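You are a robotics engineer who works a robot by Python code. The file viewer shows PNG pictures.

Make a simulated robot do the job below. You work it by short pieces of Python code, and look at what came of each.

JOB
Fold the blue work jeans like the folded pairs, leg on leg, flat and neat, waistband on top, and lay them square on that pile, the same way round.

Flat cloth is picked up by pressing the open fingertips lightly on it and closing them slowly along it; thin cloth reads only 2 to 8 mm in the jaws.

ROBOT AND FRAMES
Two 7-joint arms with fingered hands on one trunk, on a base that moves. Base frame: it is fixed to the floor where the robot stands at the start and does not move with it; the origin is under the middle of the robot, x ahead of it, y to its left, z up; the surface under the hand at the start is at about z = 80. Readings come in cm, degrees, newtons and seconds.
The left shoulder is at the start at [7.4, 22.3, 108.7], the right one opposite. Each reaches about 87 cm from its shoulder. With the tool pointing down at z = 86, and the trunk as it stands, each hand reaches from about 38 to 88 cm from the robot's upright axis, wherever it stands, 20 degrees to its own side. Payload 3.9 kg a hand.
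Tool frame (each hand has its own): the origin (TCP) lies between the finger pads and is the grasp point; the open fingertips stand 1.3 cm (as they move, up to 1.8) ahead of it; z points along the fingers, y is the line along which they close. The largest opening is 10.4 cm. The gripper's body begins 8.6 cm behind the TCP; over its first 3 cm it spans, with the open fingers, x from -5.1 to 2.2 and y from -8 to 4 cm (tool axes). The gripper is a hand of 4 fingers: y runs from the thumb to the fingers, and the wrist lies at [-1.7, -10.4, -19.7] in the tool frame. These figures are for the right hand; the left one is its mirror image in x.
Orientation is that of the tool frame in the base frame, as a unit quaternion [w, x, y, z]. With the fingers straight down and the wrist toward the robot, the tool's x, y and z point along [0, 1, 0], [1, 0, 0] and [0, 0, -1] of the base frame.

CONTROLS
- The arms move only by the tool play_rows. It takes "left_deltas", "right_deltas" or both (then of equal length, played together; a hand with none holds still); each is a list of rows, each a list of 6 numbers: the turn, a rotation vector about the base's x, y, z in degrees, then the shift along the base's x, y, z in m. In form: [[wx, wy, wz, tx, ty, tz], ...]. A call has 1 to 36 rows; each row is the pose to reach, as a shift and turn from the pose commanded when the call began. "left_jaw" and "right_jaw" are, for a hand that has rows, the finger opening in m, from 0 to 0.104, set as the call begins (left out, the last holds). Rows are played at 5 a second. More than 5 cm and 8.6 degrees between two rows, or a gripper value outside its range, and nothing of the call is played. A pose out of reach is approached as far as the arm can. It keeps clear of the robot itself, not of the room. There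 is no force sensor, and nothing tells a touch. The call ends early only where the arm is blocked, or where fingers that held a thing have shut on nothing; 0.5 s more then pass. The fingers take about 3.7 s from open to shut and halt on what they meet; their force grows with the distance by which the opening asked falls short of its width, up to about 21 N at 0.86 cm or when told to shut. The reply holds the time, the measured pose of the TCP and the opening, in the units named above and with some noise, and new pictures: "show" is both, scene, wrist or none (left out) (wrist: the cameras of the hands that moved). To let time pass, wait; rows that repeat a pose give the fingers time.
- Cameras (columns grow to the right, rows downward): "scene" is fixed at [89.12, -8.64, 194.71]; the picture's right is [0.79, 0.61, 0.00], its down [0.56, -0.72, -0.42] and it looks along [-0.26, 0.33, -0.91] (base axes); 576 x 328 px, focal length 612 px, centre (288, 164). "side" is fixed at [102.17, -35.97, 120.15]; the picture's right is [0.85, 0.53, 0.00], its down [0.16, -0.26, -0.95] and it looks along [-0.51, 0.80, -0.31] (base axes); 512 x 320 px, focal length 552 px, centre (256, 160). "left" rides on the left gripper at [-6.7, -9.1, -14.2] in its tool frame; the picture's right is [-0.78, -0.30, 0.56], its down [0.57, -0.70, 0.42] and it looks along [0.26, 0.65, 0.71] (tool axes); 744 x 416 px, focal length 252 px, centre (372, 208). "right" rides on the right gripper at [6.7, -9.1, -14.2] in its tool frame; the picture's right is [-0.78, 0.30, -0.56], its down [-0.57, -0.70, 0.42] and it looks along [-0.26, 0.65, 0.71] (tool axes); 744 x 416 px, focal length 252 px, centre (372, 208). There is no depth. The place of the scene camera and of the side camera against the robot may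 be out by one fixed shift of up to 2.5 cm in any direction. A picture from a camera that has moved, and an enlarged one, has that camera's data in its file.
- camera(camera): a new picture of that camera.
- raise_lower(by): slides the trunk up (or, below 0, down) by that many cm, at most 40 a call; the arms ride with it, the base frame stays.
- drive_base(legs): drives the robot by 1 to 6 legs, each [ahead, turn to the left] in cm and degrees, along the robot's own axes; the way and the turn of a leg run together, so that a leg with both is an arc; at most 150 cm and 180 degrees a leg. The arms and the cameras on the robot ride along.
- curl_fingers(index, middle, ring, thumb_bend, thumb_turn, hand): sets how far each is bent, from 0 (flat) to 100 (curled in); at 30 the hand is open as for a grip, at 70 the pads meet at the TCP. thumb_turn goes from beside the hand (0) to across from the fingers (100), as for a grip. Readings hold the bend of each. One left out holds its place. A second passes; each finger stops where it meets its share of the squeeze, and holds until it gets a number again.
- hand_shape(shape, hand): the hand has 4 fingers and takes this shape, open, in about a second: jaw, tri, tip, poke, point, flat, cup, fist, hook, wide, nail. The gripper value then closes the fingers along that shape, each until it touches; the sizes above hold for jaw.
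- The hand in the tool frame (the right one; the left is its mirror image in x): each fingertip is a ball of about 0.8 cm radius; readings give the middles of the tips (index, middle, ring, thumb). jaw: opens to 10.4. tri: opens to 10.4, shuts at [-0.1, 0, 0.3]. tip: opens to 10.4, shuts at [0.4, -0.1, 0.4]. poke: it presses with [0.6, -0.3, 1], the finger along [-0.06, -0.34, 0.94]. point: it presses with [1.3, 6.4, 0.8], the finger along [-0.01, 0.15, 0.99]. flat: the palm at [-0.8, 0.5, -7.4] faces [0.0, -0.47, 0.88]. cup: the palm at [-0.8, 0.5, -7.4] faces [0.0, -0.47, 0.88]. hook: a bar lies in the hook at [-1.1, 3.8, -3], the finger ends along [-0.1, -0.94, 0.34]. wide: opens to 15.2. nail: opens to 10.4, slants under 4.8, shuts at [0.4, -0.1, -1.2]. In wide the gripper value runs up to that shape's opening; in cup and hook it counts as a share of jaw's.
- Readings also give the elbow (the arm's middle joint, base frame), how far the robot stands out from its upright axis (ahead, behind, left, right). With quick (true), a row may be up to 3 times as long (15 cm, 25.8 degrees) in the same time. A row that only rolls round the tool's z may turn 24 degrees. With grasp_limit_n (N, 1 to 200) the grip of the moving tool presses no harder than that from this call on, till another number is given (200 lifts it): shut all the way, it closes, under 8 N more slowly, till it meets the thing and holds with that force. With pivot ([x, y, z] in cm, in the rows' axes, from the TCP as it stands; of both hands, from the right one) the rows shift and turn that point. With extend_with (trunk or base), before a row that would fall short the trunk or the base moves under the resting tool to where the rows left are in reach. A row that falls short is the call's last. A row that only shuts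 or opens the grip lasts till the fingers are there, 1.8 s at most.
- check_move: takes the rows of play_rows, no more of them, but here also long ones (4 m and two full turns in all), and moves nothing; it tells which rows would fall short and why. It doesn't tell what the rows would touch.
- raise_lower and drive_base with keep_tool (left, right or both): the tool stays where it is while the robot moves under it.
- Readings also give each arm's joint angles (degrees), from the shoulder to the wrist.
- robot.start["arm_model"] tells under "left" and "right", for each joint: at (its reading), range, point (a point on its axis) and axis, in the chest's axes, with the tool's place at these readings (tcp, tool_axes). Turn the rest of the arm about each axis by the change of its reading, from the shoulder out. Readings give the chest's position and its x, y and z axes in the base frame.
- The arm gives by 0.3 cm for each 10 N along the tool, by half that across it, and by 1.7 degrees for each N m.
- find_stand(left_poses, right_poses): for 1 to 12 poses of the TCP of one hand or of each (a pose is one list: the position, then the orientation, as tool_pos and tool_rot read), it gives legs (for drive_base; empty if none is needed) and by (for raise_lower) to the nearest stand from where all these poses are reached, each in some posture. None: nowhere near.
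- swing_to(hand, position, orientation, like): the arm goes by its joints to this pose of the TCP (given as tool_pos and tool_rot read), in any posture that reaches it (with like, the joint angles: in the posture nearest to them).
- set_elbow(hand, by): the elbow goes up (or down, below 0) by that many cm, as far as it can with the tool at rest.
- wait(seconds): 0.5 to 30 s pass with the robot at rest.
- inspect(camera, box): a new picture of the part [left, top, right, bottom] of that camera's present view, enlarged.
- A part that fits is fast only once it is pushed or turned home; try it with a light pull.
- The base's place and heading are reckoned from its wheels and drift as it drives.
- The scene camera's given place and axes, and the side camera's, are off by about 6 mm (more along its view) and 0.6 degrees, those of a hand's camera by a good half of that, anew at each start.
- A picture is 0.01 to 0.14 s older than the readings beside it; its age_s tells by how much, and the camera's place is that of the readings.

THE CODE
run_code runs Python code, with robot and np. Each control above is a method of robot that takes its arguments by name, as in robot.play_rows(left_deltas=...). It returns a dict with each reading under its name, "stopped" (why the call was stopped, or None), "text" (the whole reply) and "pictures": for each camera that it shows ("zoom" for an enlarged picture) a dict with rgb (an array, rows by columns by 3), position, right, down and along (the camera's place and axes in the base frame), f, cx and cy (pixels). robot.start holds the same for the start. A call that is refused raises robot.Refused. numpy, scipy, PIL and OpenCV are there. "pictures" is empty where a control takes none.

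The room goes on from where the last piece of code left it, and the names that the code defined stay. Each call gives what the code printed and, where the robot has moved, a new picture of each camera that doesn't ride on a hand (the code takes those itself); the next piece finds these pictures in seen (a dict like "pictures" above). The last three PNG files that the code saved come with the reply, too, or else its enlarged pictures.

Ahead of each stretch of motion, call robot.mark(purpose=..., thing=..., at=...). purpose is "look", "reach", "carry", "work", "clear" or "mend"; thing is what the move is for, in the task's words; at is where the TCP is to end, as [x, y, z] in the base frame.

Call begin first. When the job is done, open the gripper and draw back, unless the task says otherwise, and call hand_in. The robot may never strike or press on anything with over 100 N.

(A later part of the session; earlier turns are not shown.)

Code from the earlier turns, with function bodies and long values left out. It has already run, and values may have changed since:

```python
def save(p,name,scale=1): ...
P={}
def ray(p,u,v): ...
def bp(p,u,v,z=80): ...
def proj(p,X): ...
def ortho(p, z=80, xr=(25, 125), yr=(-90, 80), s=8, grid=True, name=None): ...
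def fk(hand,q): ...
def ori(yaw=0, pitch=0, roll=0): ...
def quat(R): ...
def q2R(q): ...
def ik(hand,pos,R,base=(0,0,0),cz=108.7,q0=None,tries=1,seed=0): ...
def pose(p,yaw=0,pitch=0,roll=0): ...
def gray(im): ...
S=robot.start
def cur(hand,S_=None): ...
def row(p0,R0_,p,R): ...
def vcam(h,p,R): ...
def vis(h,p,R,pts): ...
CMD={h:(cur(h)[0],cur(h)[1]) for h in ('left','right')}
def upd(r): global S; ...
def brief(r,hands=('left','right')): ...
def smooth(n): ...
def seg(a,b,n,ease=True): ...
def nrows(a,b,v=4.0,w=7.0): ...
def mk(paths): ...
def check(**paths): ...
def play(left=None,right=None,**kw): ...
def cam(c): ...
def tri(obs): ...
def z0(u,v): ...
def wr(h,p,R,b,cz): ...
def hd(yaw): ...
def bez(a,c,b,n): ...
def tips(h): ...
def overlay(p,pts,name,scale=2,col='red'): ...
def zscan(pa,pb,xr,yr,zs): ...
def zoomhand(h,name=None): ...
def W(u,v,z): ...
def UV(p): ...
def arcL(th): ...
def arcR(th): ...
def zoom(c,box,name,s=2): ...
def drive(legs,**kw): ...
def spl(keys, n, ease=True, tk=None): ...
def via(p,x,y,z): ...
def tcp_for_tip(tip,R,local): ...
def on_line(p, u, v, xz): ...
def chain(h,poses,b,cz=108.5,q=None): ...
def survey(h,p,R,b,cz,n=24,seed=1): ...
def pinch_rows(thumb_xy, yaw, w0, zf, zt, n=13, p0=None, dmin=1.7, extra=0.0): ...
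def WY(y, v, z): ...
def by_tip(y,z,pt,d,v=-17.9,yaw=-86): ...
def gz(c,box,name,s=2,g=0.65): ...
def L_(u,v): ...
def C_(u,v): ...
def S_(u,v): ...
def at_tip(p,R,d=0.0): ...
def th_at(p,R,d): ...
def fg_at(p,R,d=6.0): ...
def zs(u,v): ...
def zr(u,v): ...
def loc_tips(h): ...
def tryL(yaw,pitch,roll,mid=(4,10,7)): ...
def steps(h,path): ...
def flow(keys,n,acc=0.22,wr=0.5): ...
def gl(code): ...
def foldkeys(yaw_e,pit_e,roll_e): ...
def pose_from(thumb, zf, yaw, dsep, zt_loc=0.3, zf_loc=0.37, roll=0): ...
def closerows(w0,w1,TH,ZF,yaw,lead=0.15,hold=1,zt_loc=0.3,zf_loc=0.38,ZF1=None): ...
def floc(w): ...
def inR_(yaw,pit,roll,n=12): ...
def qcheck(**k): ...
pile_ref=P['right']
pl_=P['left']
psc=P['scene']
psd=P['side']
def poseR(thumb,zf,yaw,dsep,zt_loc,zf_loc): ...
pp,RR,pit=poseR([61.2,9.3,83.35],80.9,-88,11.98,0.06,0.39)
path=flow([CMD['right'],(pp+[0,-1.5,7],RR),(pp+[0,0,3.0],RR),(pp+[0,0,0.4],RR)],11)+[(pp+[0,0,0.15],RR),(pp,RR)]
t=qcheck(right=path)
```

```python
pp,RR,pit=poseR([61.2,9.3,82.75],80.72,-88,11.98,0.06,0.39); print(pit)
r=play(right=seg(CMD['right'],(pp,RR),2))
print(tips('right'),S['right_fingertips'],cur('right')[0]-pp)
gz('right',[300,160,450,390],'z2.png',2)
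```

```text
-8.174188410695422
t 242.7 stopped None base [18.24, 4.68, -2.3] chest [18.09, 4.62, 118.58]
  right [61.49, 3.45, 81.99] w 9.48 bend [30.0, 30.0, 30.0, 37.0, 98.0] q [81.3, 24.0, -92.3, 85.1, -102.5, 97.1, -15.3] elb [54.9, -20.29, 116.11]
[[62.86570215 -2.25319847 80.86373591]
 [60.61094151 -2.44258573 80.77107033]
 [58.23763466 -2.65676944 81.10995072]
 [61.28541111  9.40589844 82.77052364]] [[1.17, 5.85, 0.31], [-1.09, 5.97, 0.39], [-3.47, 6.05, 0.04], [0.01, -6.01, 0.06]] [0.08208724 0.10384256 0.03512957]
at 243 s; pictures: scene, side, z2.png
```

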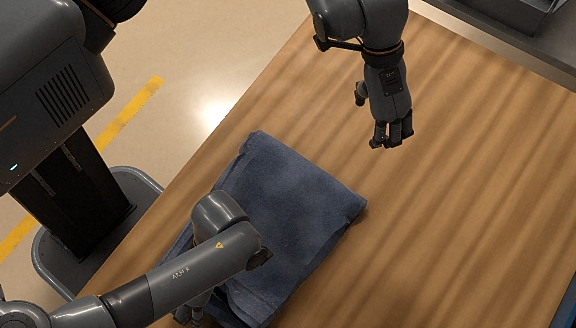

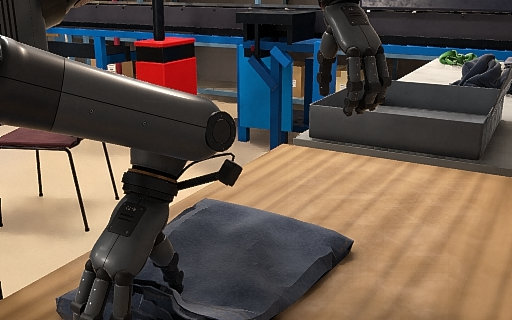

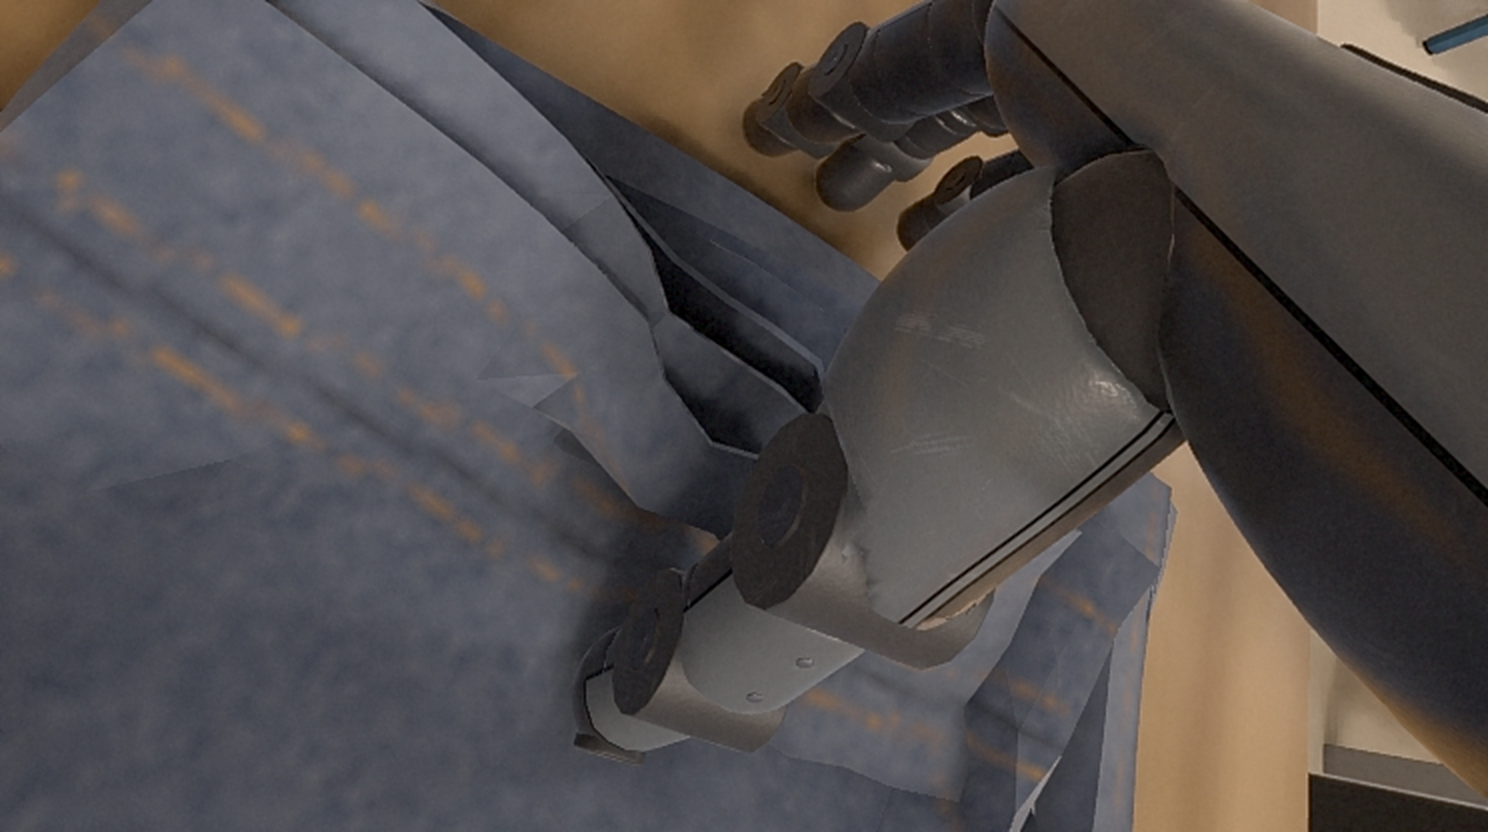

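```python
pp,RR,pit=poseR([61.2,9.3,82.42],80.54,-88,11.98,0.06,0.39); print(pit)
r=play(right=seg(CMD['right'],(pp,RR),1))
print(tips('right'),S['right_fingertips'],cur('right')[0]-pp)
gz('right',[350,160,450,230],'z2.png',2)
```

```text
-7.447326088686888
t 247.0 stopped None base [18.24, 4.68, -2.3] chest [18.06, 4.62, 118.58]
  right [61.46, 3.4, 81.86] w 9.31 bend [30.0, 30.0, 30.0, 40.0, 97.0] q [81.3, 23.5, -92.6, 84.5, -102.5, 97.5, -15.3] elb [54.9, -20.1, 116.0]
[[62.83442152 -2.31417505 80.7891737 ]
 [60.57952213 -2.50475175 80.70251761]
 [58.20686092 -2.71575832 81.04785083]
 [61.34109023  8.94253022 82.50453025]] [[1.17, 5.85, 0.31], [-1.09, 5.97, 0.39], [-3.47, 6.05, 0.04], [0.08, -5.58, 0.08]] [0.05175194 0.06344418 0.15949029]
at 247 s; pictures: scene, side, z2.png
```

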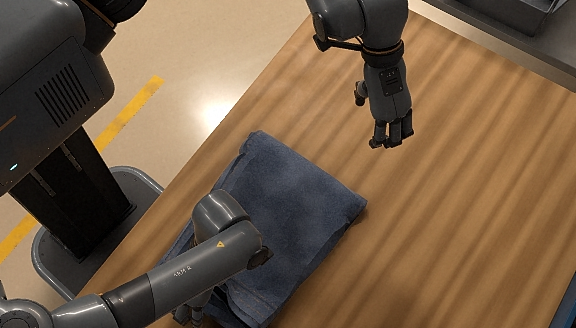

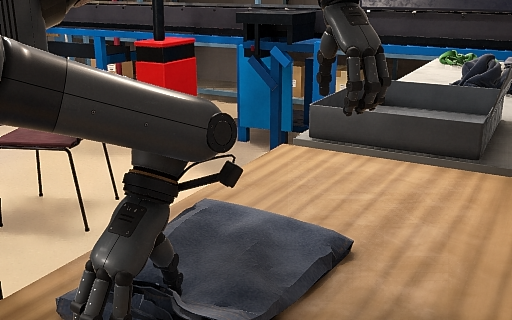

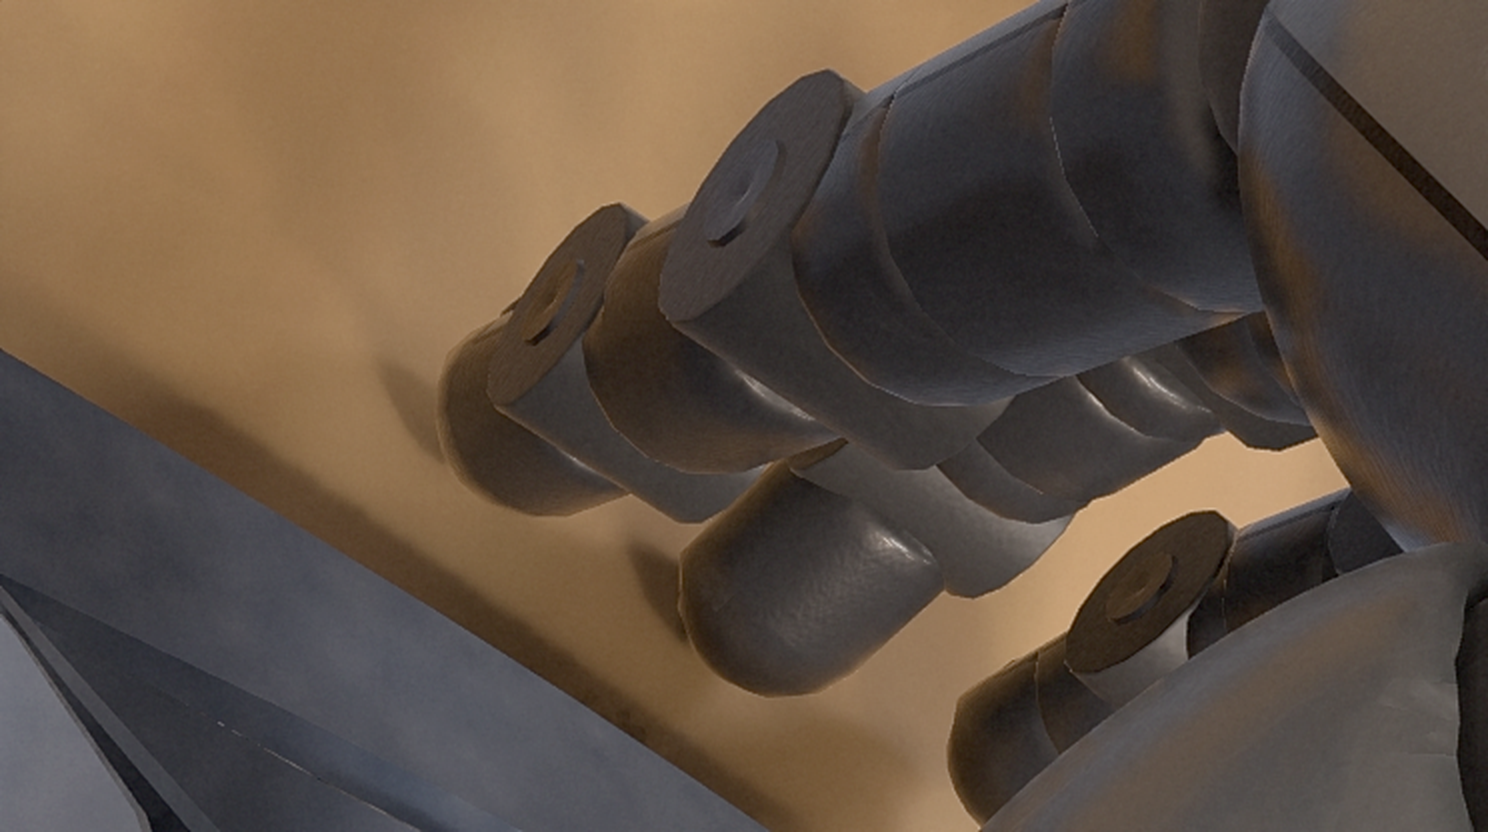

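```python
rows=[]
for i in range(1,17):
    sep=max(4.0,11.95-2.75*(i*0.2+0.1))
    a=(11.95-sep)/7.95
    zt=np.interp(sep,[4,8,10,12],[0.28,0.3,0.24,0.06])
    p_,R_,pit=poseR([61.3,9.25-0.6*a,82.45+0.1*a],80.66+0.3*a,-88,sep,zt,0.40)
    rows.append((p_,R_))
print(pit,rows[-1][0])
t=qcheck(right=rows); print(t,steps('right',rows))
if 'every row' in t:
    r=play(right=rows,right_jaw=0.0)
    print(tips('right'),S['right_fingertips'],cur('right')[0]-rows[-1][0])
    cam('right'); save(P['right'],'right.png',1.5)
    gz('side',[40,200,232,320],'z1.png',2)
    gz('left',[480,0,744,148],'z2.png',2)
```

```text
-21.69246506204199 [61.36911639  6.67076555 82.06352911]
every row is in reach (np.float64(0.3459852098511397), np.float64(2.4350895324531128))
t 254.5 stopped None base [18.24, 4.68, -2.3] chest [18.07, 4.55, 118.58]
  right [61.39, 6.61, 82.21] w 2.34 bend [60.0, 65.0, 65.0, 55.0, 100.0] q [78.0, 28.6, -88.0, 89.3, -102.3, 87.3, -16.3] elb [54.41, -23.0, 115.28]
[[62.36087215  4.93908225 80.94998368]
 [60.32627643  5.57828809 81.26815993]
 [58.34942552  5.19384245 81.56625731]
 [61.25908985  9.63944792 82.97407317]] [[0.91, 2.05, 0.54], [-1.1, 1.27, 0.51], [-3.09, 1.45, 0.12], [-0.02, -3.1, 0.41]] [ 0.02088361 -0.06076555  0.14647089]
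at 256 s; pictures: scene, side, right.png, z1.png, z2.png
```

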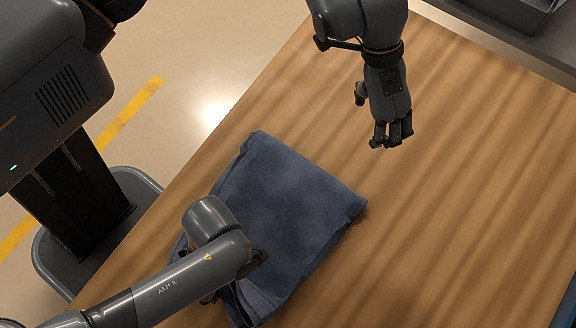

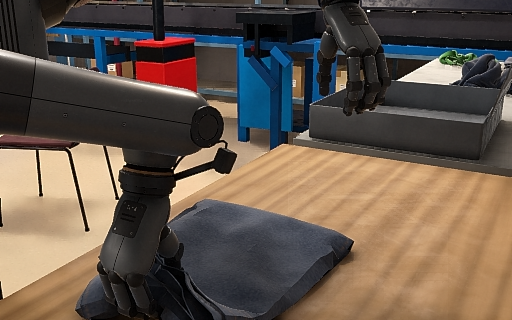

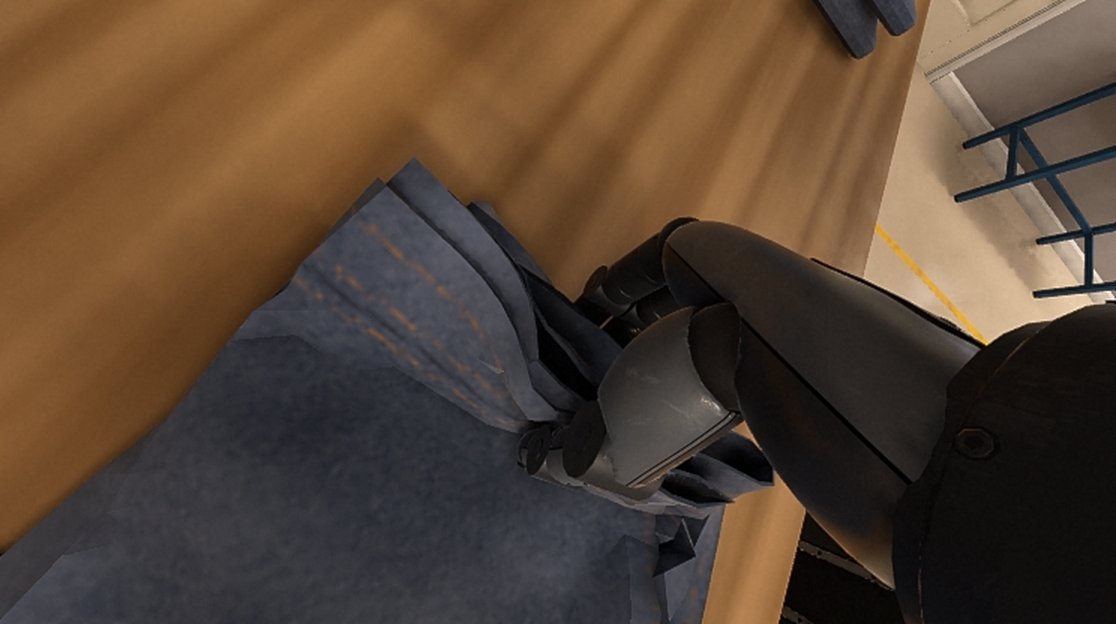

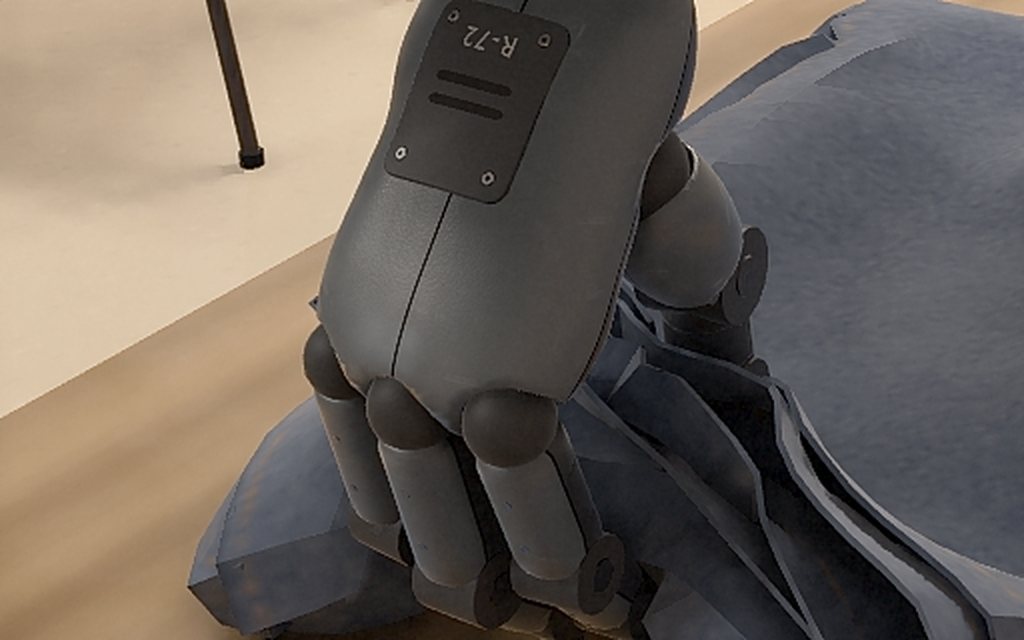

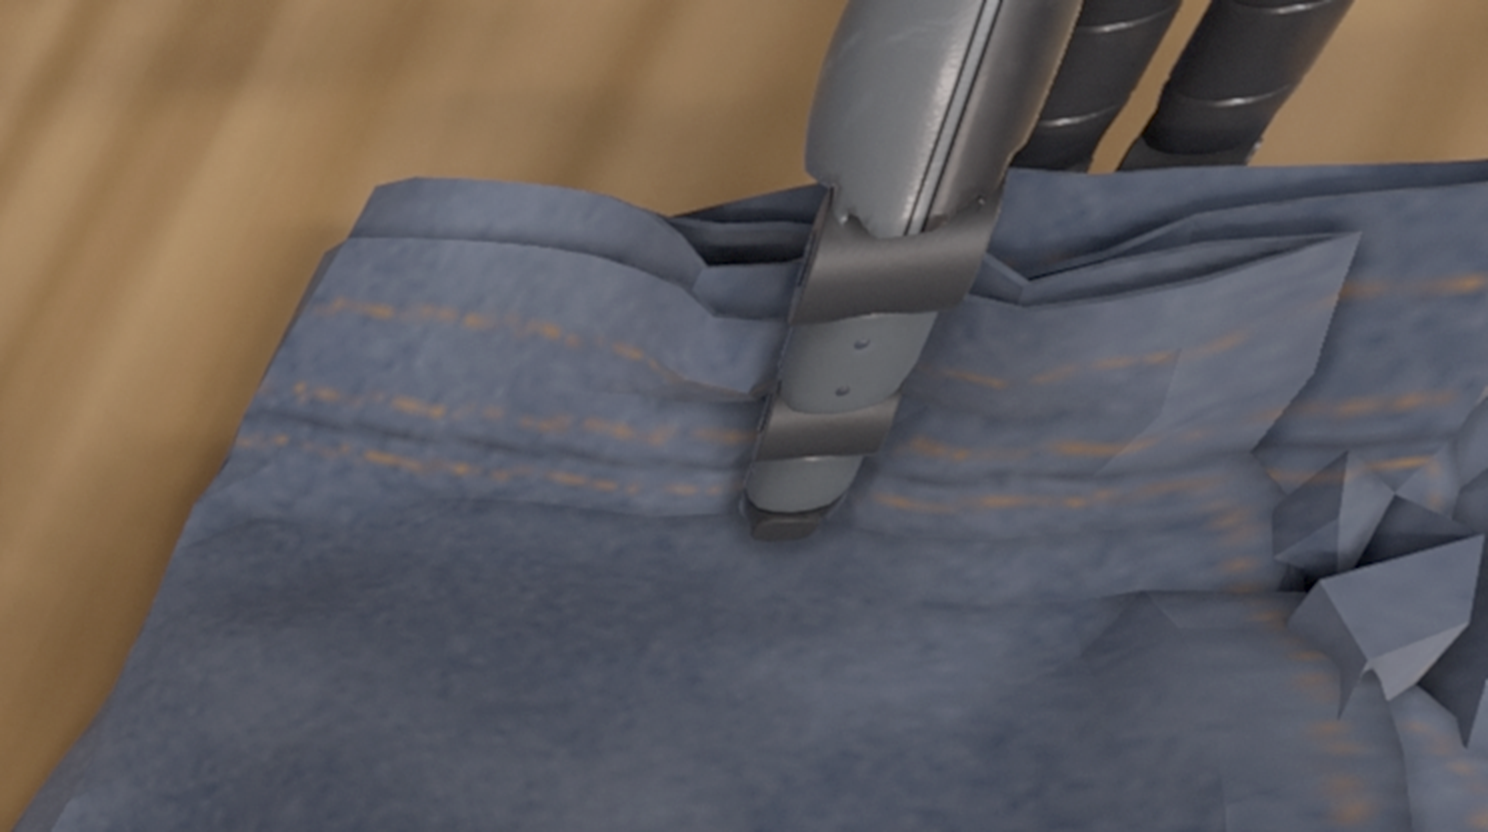

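```python
pc,Rc=CMD['right']
rows=flow([CMD['right'],(pc+[0,-0.2,2.5],ori(-88,-25)),(np.array([61.6,4.5,89.]),ori(-88,-31)),(np.array([62.2,-0.5,92.]),ori(-88,-35))],9,acc=0.3)
t=qcheck(right=rows); print(t,steps('right',rows))
if 'every row' in t:
    robot.mark(purpose='carry',thing='folded jeans: onto the pile',at=[65,-64.5,88])
    r=play(right=rows)
    print(tips('right'),S['right_fingertips'],cur('right')[0]-rows[-1][0])
    cam('right'); cam('left'); save(P['right'],'right.png',1.5); save(P['left'],'left.png',1.5)
    gz('side',[0,120,320,320],'z1.png',2)
```

```text
every row is in reach (np.float64(2.072026789148016), np.float64(2.361451412876888))
t 258.7 stopped None base [18.24, 4.68, -2.3] chest [18.13, 4.63, 118.58]
  right [62.29, -0.45, 92.04] w 0.84 bend [68.0, 67.0, 69.0, 60.0, 100.0] q [76.7, 55.7, -78.0, 107.8, -93.4, 82.9, -26.5] elb [49.6, -34.9, 119.89]
[[63.11276602 -1.05538967 91.05742205]
 [61.29903618 -0.99288947 90.99125707]
 [59.32371222 -1.14523859 91.38847864]
 [62.240985    1.65477364 93.10776658]] [[0.8, 1.08, 0.45], [-1.01, 1.01, 0.58], [-2.99, 0.85, 0.21], [0.03, -2.34, 0.31]] [0.09 0.05 0.04]
at 259 s; pictures: scene, side, right.png, left.png, z1.png
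```

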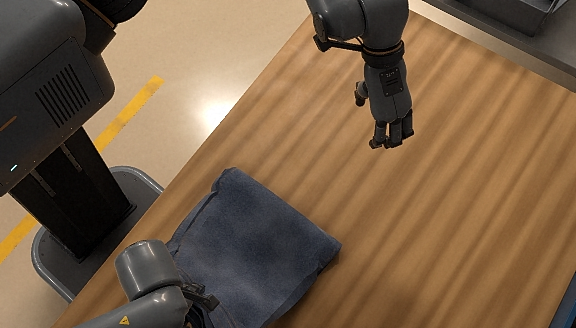

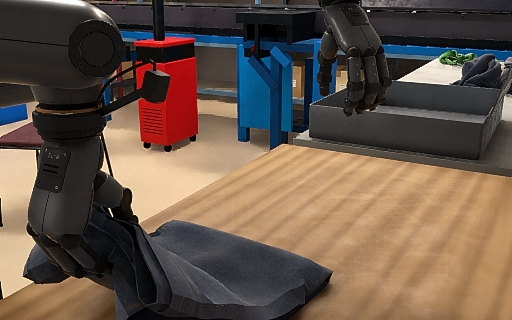

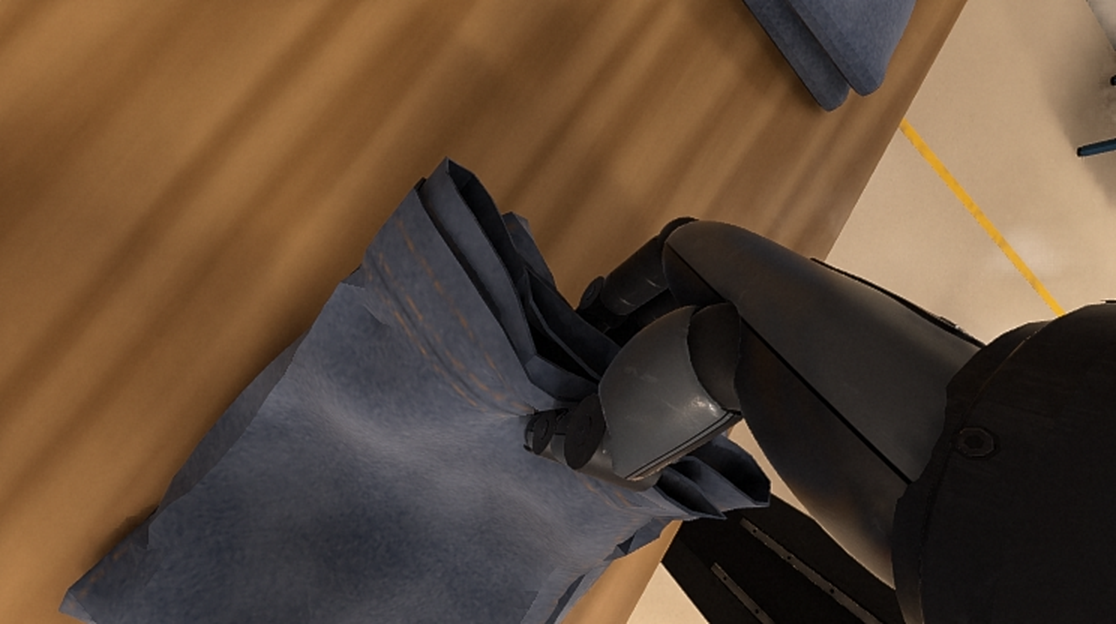

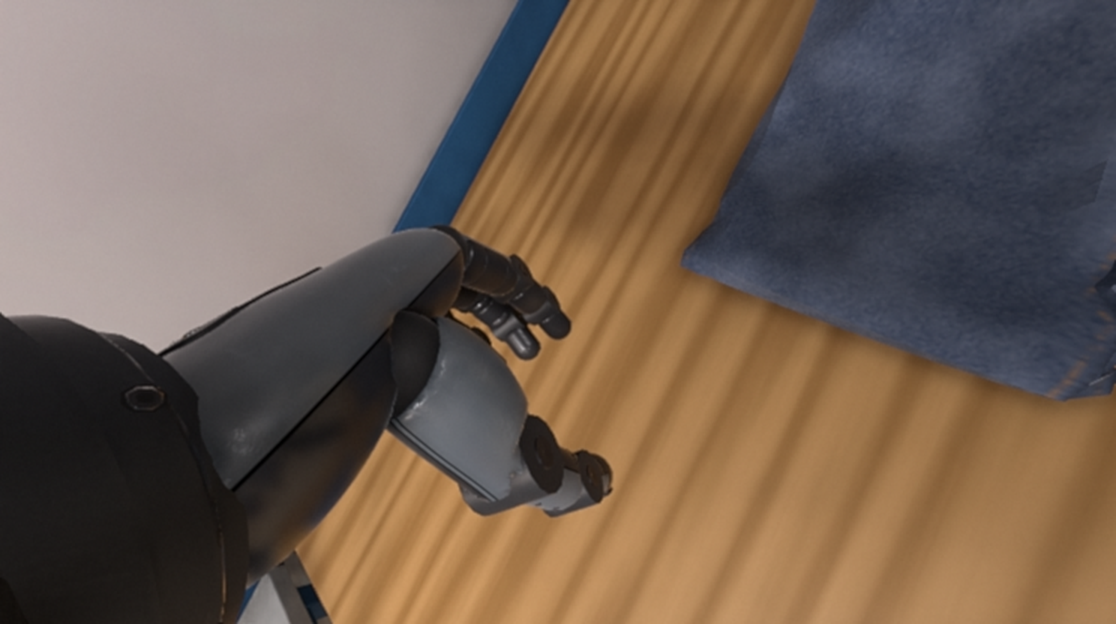

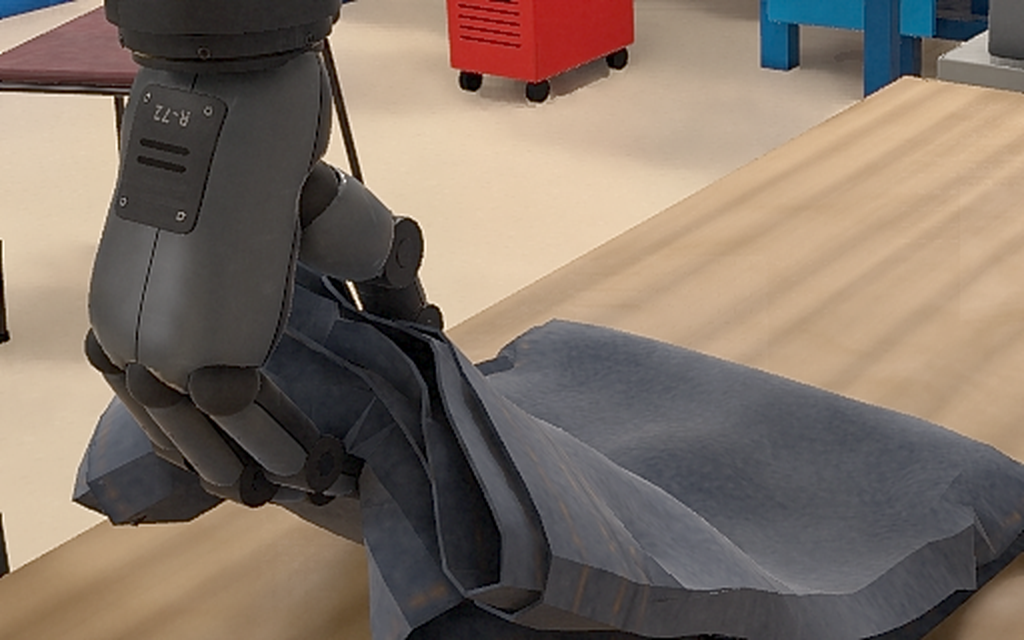

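```python
cam('scene');cam('side')
pr_=P['right']; pl_=P['left']; psc=P['scene']; psd=P['side']
print('far knee corner',tri([(pr_,512/1.5,213/1.5),(psd,119,322)]))
print('far waist corner',tri([(pr_,447/1.5,158/1.5),(psd,537/3.2,120+605/3.2)]))
print('trail far',tri([(psc,341,246),(psd,333,272),(pl_,682/1.5,262/1.5)]))
print('trail near',bp(psc,228,167,83),bp(pl_,1062/1.5,400/1.5,83))
print('near knee',[np.round(bp(psd,76/3.2,120+500/3.2,z),1) for z in (84,86,88,90)])
gz('side',[0,200,192,320],'z1.png',2)
gz('right',[230,80,430,300],'z2.png',2)
```

```text
far knee corner (array([68.76, -5.99, 90.67]), array([0.25, 0.25]))
far waist corner (array([72.69, -4.87, 92.76]), array([0.54, 0.54]))
trail far (array([75.44, 25.56, 82.47]), array([0.4 , 0.31, 0.29]))
trail near [48.0987356  24.43635484 83.        ] [49.23190988 26.75171668 83.        ]
near knee [array([43.2,  1.3, 84. ]), array([46.4, -0.8, 86. ]), array([49.7, -2.8, 88. ]), array([52.9, -4.9, 90. ])]
at 259 s; pictures: z1.png, z2.png
```

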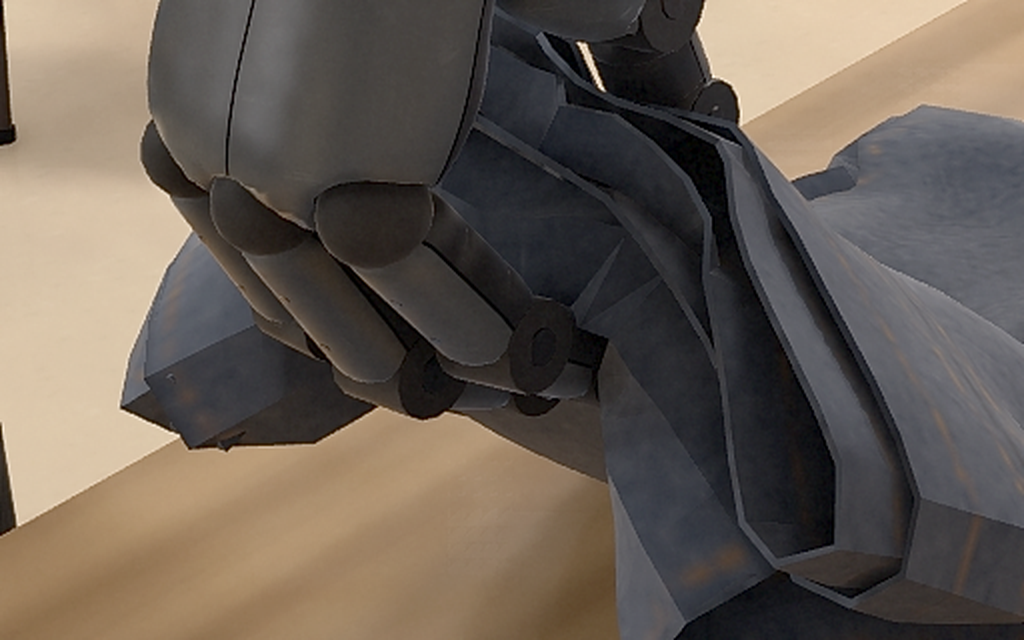

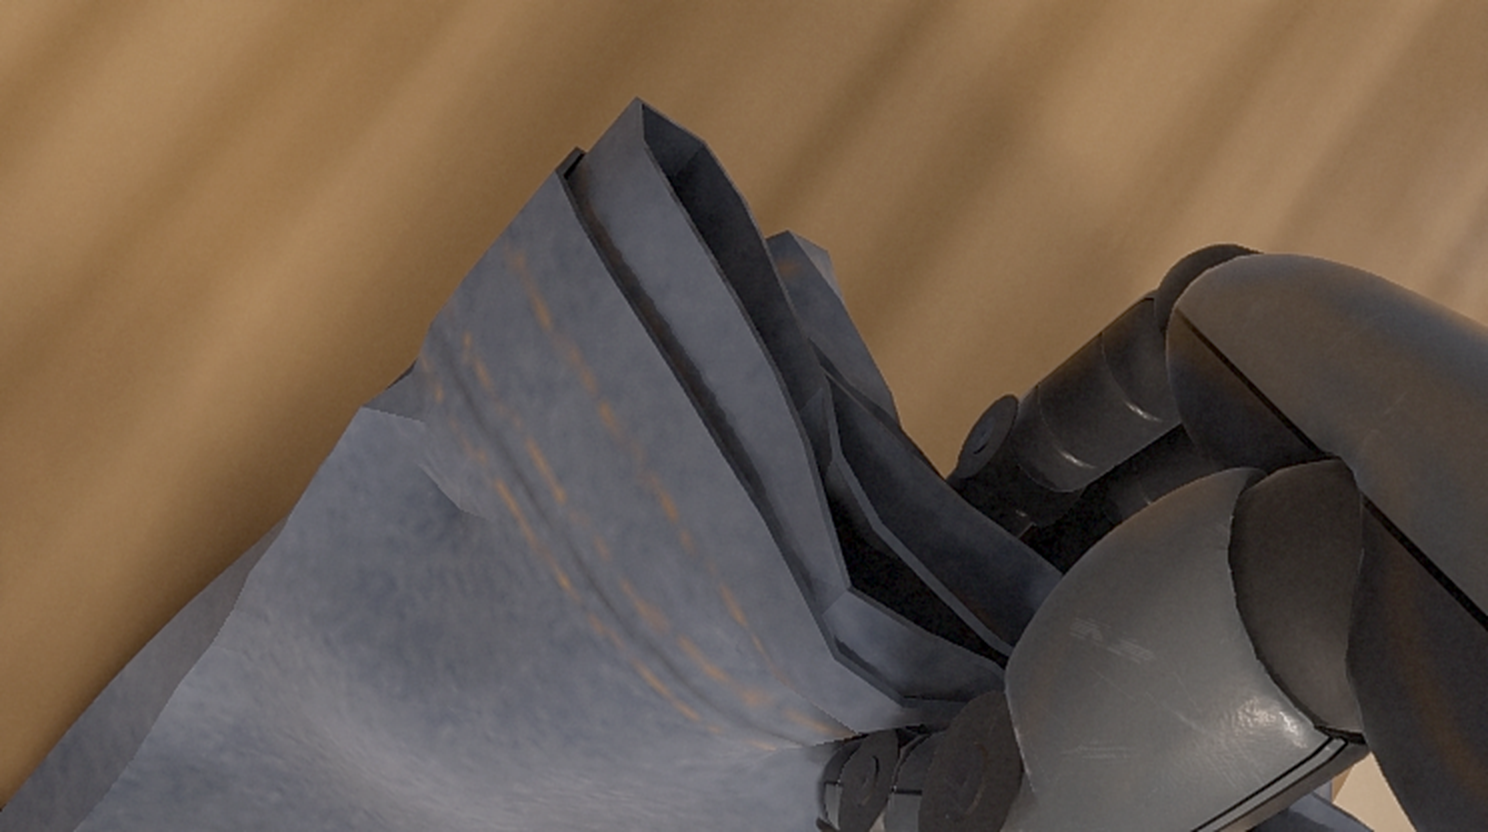

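```python
rowsR=flow([CMD['right'],(np.array([64.0,-10,94.]),ori(-88,-36)),(np.array([65.0,-22,95.5]),ori(-88,-38)),(np.array([65.2,-36,96.]),ori(-88,-39)),(np.array([65.3,-48,95.5]),ori(-88,-40))],26,acc=0.18)
rowsL=[CMD['left']]*2+flow([CMD['left'],(np.array([69,18,105.]),ori(-36,-8)),(np.array([67,-10,107.]),ori(-45,-4))],24,acc=0.2)
t=qcheck(right=rowsR,left=rowsL); print(t,steps('right',rowsR),steps('left',rowsL))
print(vis('left',*rowsL[-1],np.array([[52,-36,86],[77,-36,86],[78,-72,86],[53,-69,86],[50,-20,83],[78,-20,83.]])))
if 'every row' in t:
    r=play(right=rowsR,left=rowsL)
    print(tips('right'),S['right_fingertips'],cur('right')[0]-rowsR[-1][0])
    cam('right'); cam('left'); save(P['right'],'right.png',1.5); save(P['left'],'left.png',1.5)
    ortho(P['left'],z=84,xr=(42,88),yr=(-80,-10),s=14,name='o_left.png')
```

```text
every row is in reach (np.float64(2.164613859907339), np.float64(0.3561834779575946)) (np.float64(2.502790883409938), np.float64(0.870989896944582))
0.6666666666666666
t 264.6 stopped None base [18.24, 4.68, -2.3] chest [18.12, 4.54, 118.55]
  left [67.02, -9.97, 106.93] w 6.05 bend [47.0, 47.0, 47.0, 47.0, 100.0] q [122.9, 41.7, -102.1, 113.7, 89.0, -42.1, 59.9] elb [51.1, 29.5, 138.08]
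  right [65.38, -47.97, 95.43] w 0.63 bend [68.0, 67.0, 69.0, 60.0, 100.0] q [55.2, 99.2, -73.4, 72.6, -68.6, 76.4, -110.2] elb [31.1, -45.9, 124.71]
[[ 66.25944122 -48.47648202  94.53258198]
 [ 64.20014192 -48.27874259  94.37514792]
 [ 62.37826917 -48.77453293  94.7902041 ]
 [ 65.33417067 -45.97818327  96.69616184]] [[0.86, 0.99, 0.34], [-1.19, 0.88, 0.64], [-3.03, 0.94, 0.05], [0.03, -2.34, 0.31]] [ 0.08  0.03 -0.07]
at 265 s; pictures: scene, side, right.png, left.png, o_left.png
```

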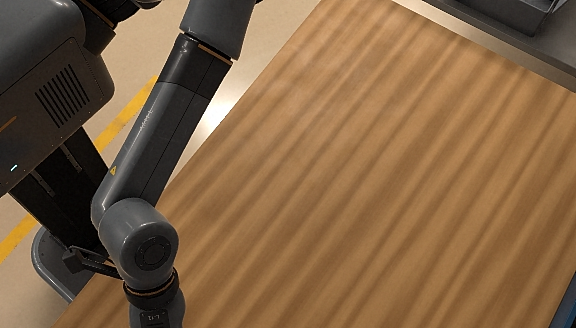

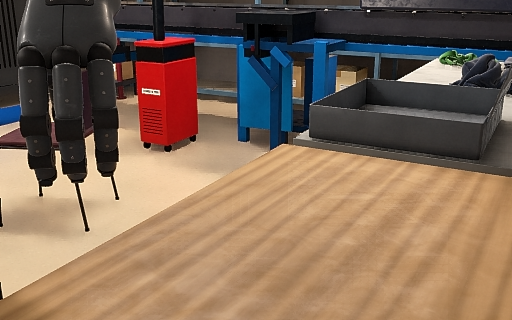

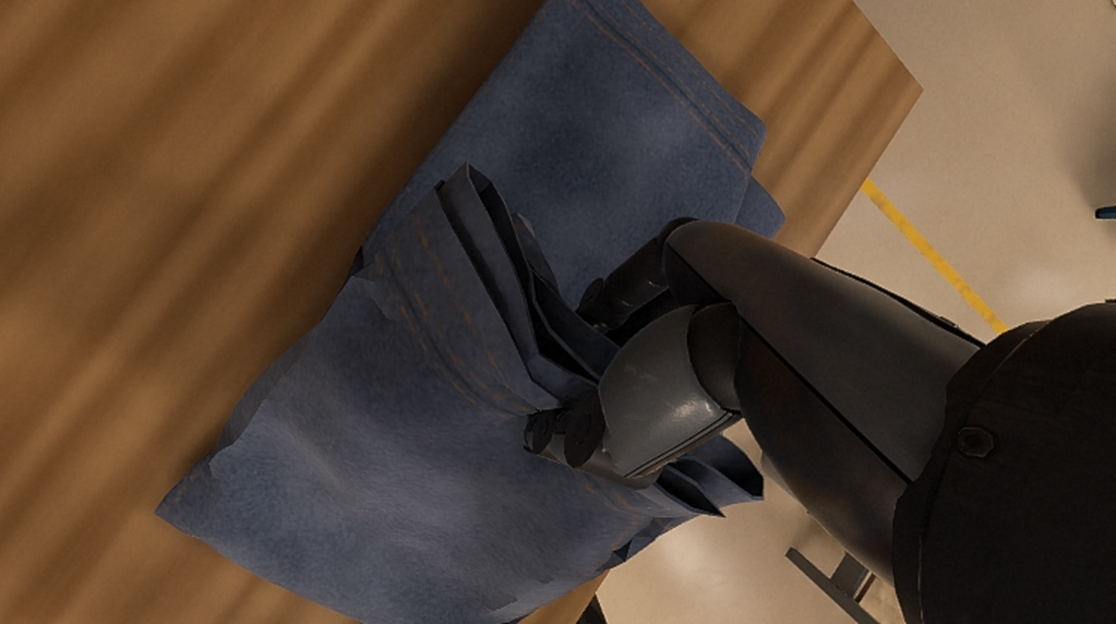

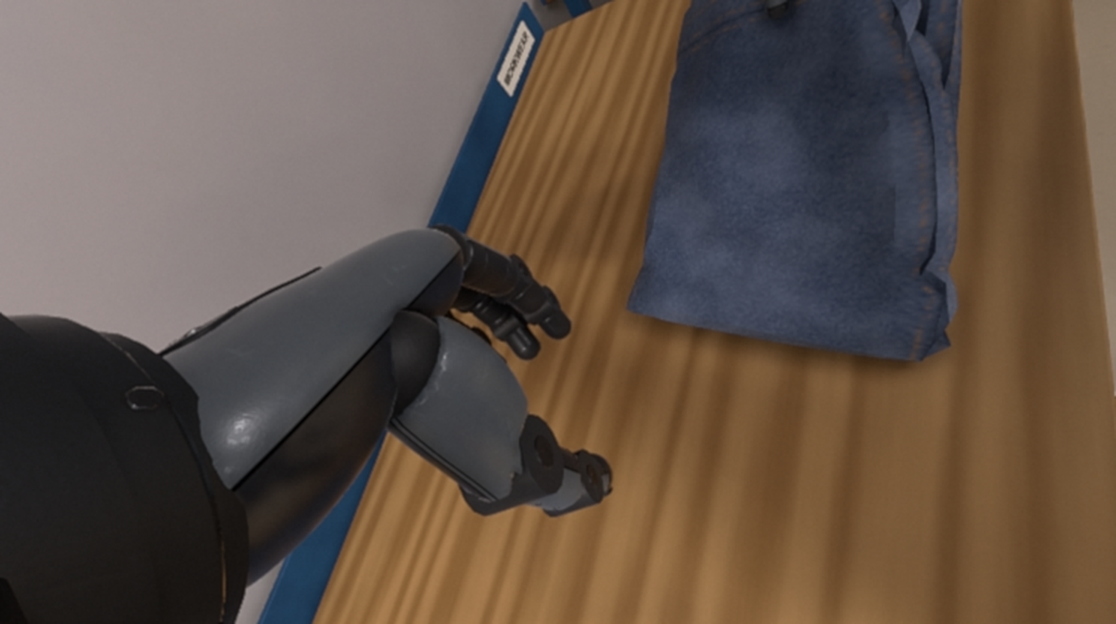

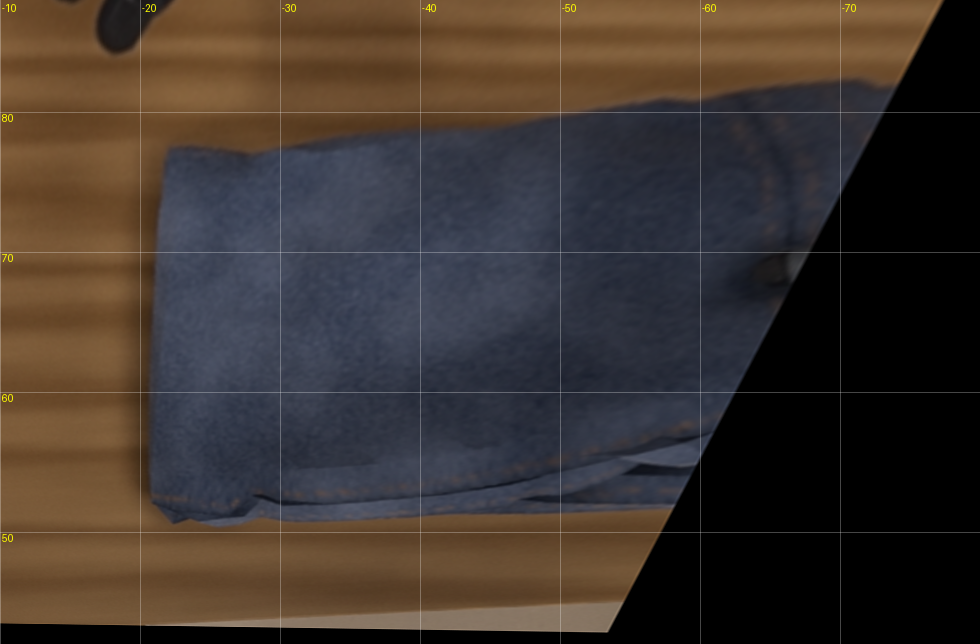

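```python
rowsR=flow([CMD['right'],(np.array([65.5,-55,94.]),ori(-88,-39)),(np.array([65.7,-60,92.]),ori(-88,-36)),(np.array([65.7,-63,90.3]),ori(-88,-33))],13,acc=0.25)
rowsL=flow([CMD['left'],(np.array([66,-24,108.]),ori(-45,2))],13,acc=0.25)
t=qcheck(right=rowsR,left=rowsL); print(t,steps('right',rowsR),steps('left',rowsL))
print([vis('left',*rowsL[-1],np.array([q_])) for q_ in [[52,-36,86],[77,-36,86],[78,-72,86],[53,-69,86]]])
if 'every row' in t:
    r=play(right=rowsR,left=rowsL)
    print(tips('right'),S['right_fingertips'],cur('right')[0]-rowsR[-1][0])
    cam('right'); cam('left'); save(P['right'],'right.png',1.5); save(P['left'],'left.png',1.5)
    ortho(P['left'],z=87,xr=(42,88),yr=(-80,-20),s=16,name='o_left.png')
```

```text
every row is in reach (np.float64(1.59206401495458), np.float64(1.1359149578266399)) (np.float64(1.3570193963880872), np.float64(0.5786350148367978))
[np.float64(1.0), np.float64(1.0), np.float64(1.0), np.float64(1.0)]
t 267.9 stopped None base [18.24, 4.68, -2.3] chest [18.12, 4.57, 118.55]
  left [66.03, -23.98, 107.97] w 6.05 bend [47.0, 47.0, 47.0, 47.0, 100.0] q [124.7, 19.4, -98.4, 93.9, 85.6, -41.8, 68.3] elb [51.4, 18.2, 136.51]
  right [65.79, -62.96, 90.33] w 0.59 bend [69.0, 67.0, 70.0, 60.0, 100.0] q [55.5, 82.1, -80.9, 31.4, -66.6, 74.6, -134.7] elb [37.61, -44.41, 119.1]
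[[ 66.56164323 -63.43029709  89.49167586]
 [ 64.60868981 -63.38296249  89.31722709]
 [ 62.7918174  -63.77345974  89.92877147]
 [ 65.75913575 -60.83108087  91.34948553]] [[0.76, 0.87, 0.43], [-1.19, 0.88, 0.64], [-3.02, 0.83, -0.05], [0.03, -2.34, 0.31]] [0.09 0.04 0.03]
at 268 s; pictures: scene, side, right.png, left.png, o_left.png
```

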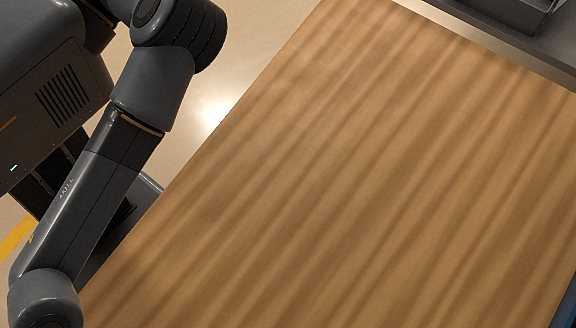

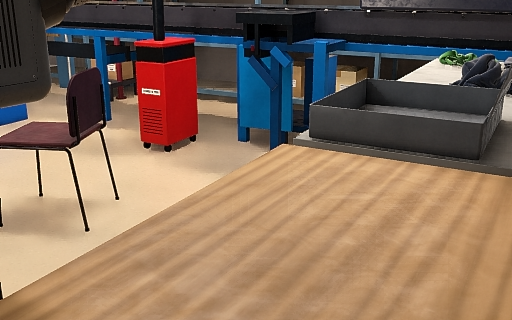

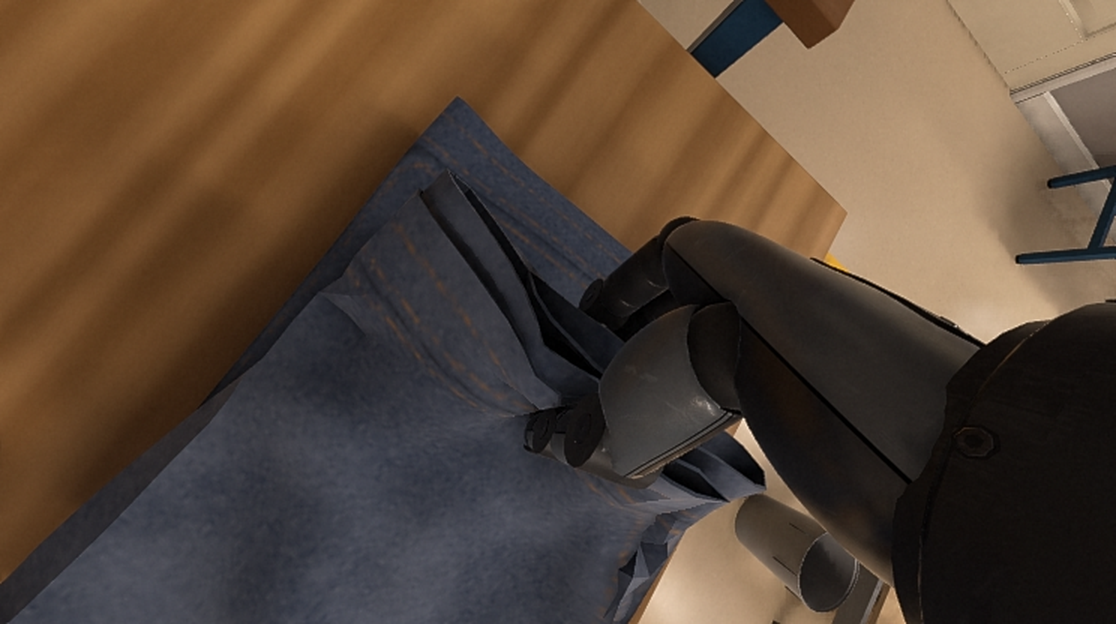

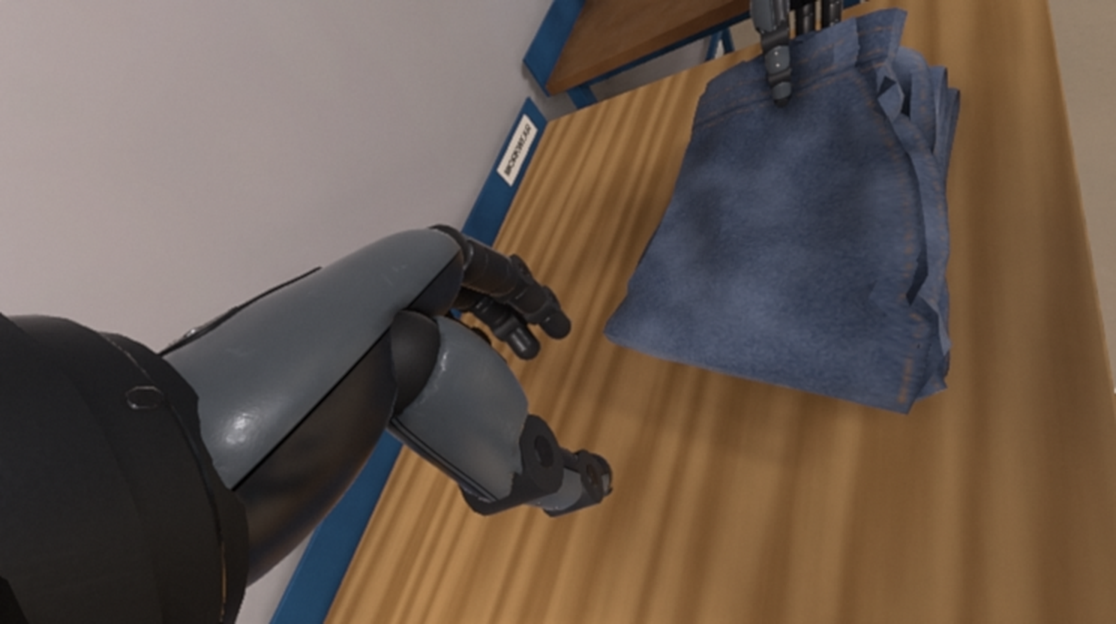

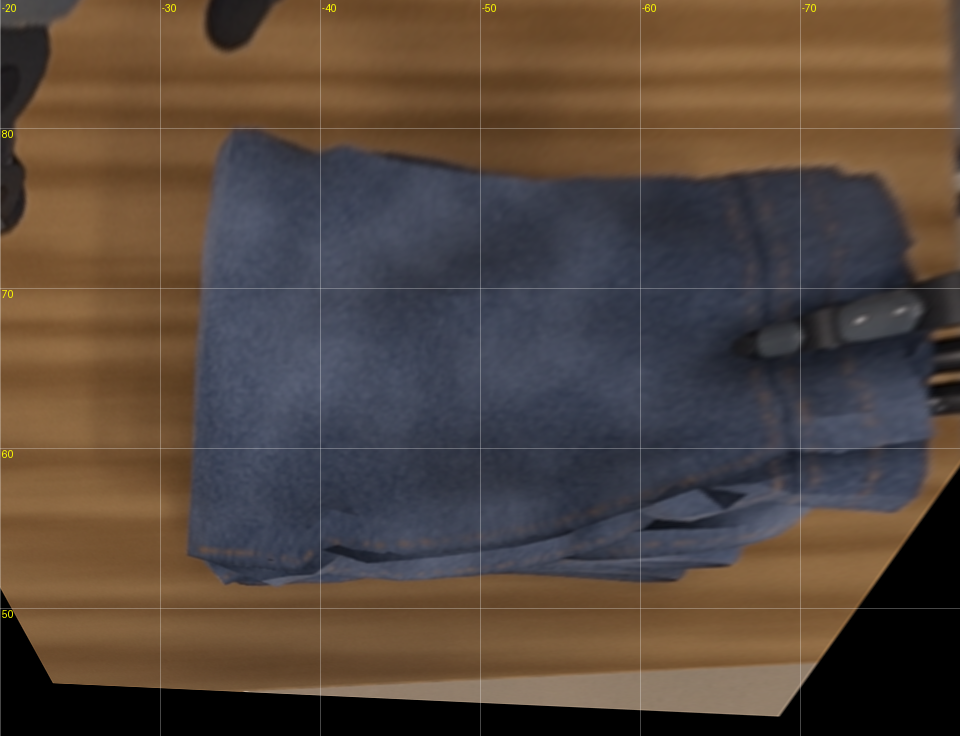

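```python
pr_=P['right']; pl_=P['left']
gz('left',[450,0,660,117],'z1.png',2)
gz('left',[520,130,700,290],'z2.png',2)
ortho(pr_,z=85.3,xr=(50,88),yr=(-80,-35),s=18,name='o_right.png')
print(pl_['position'],pr_['position'])
```

```text
[ 54.62 -21.89 121.93] [ 72.61 -62.94 107.22]
at 269 s; pictures: z1.png, z2.png, o_right.png
```

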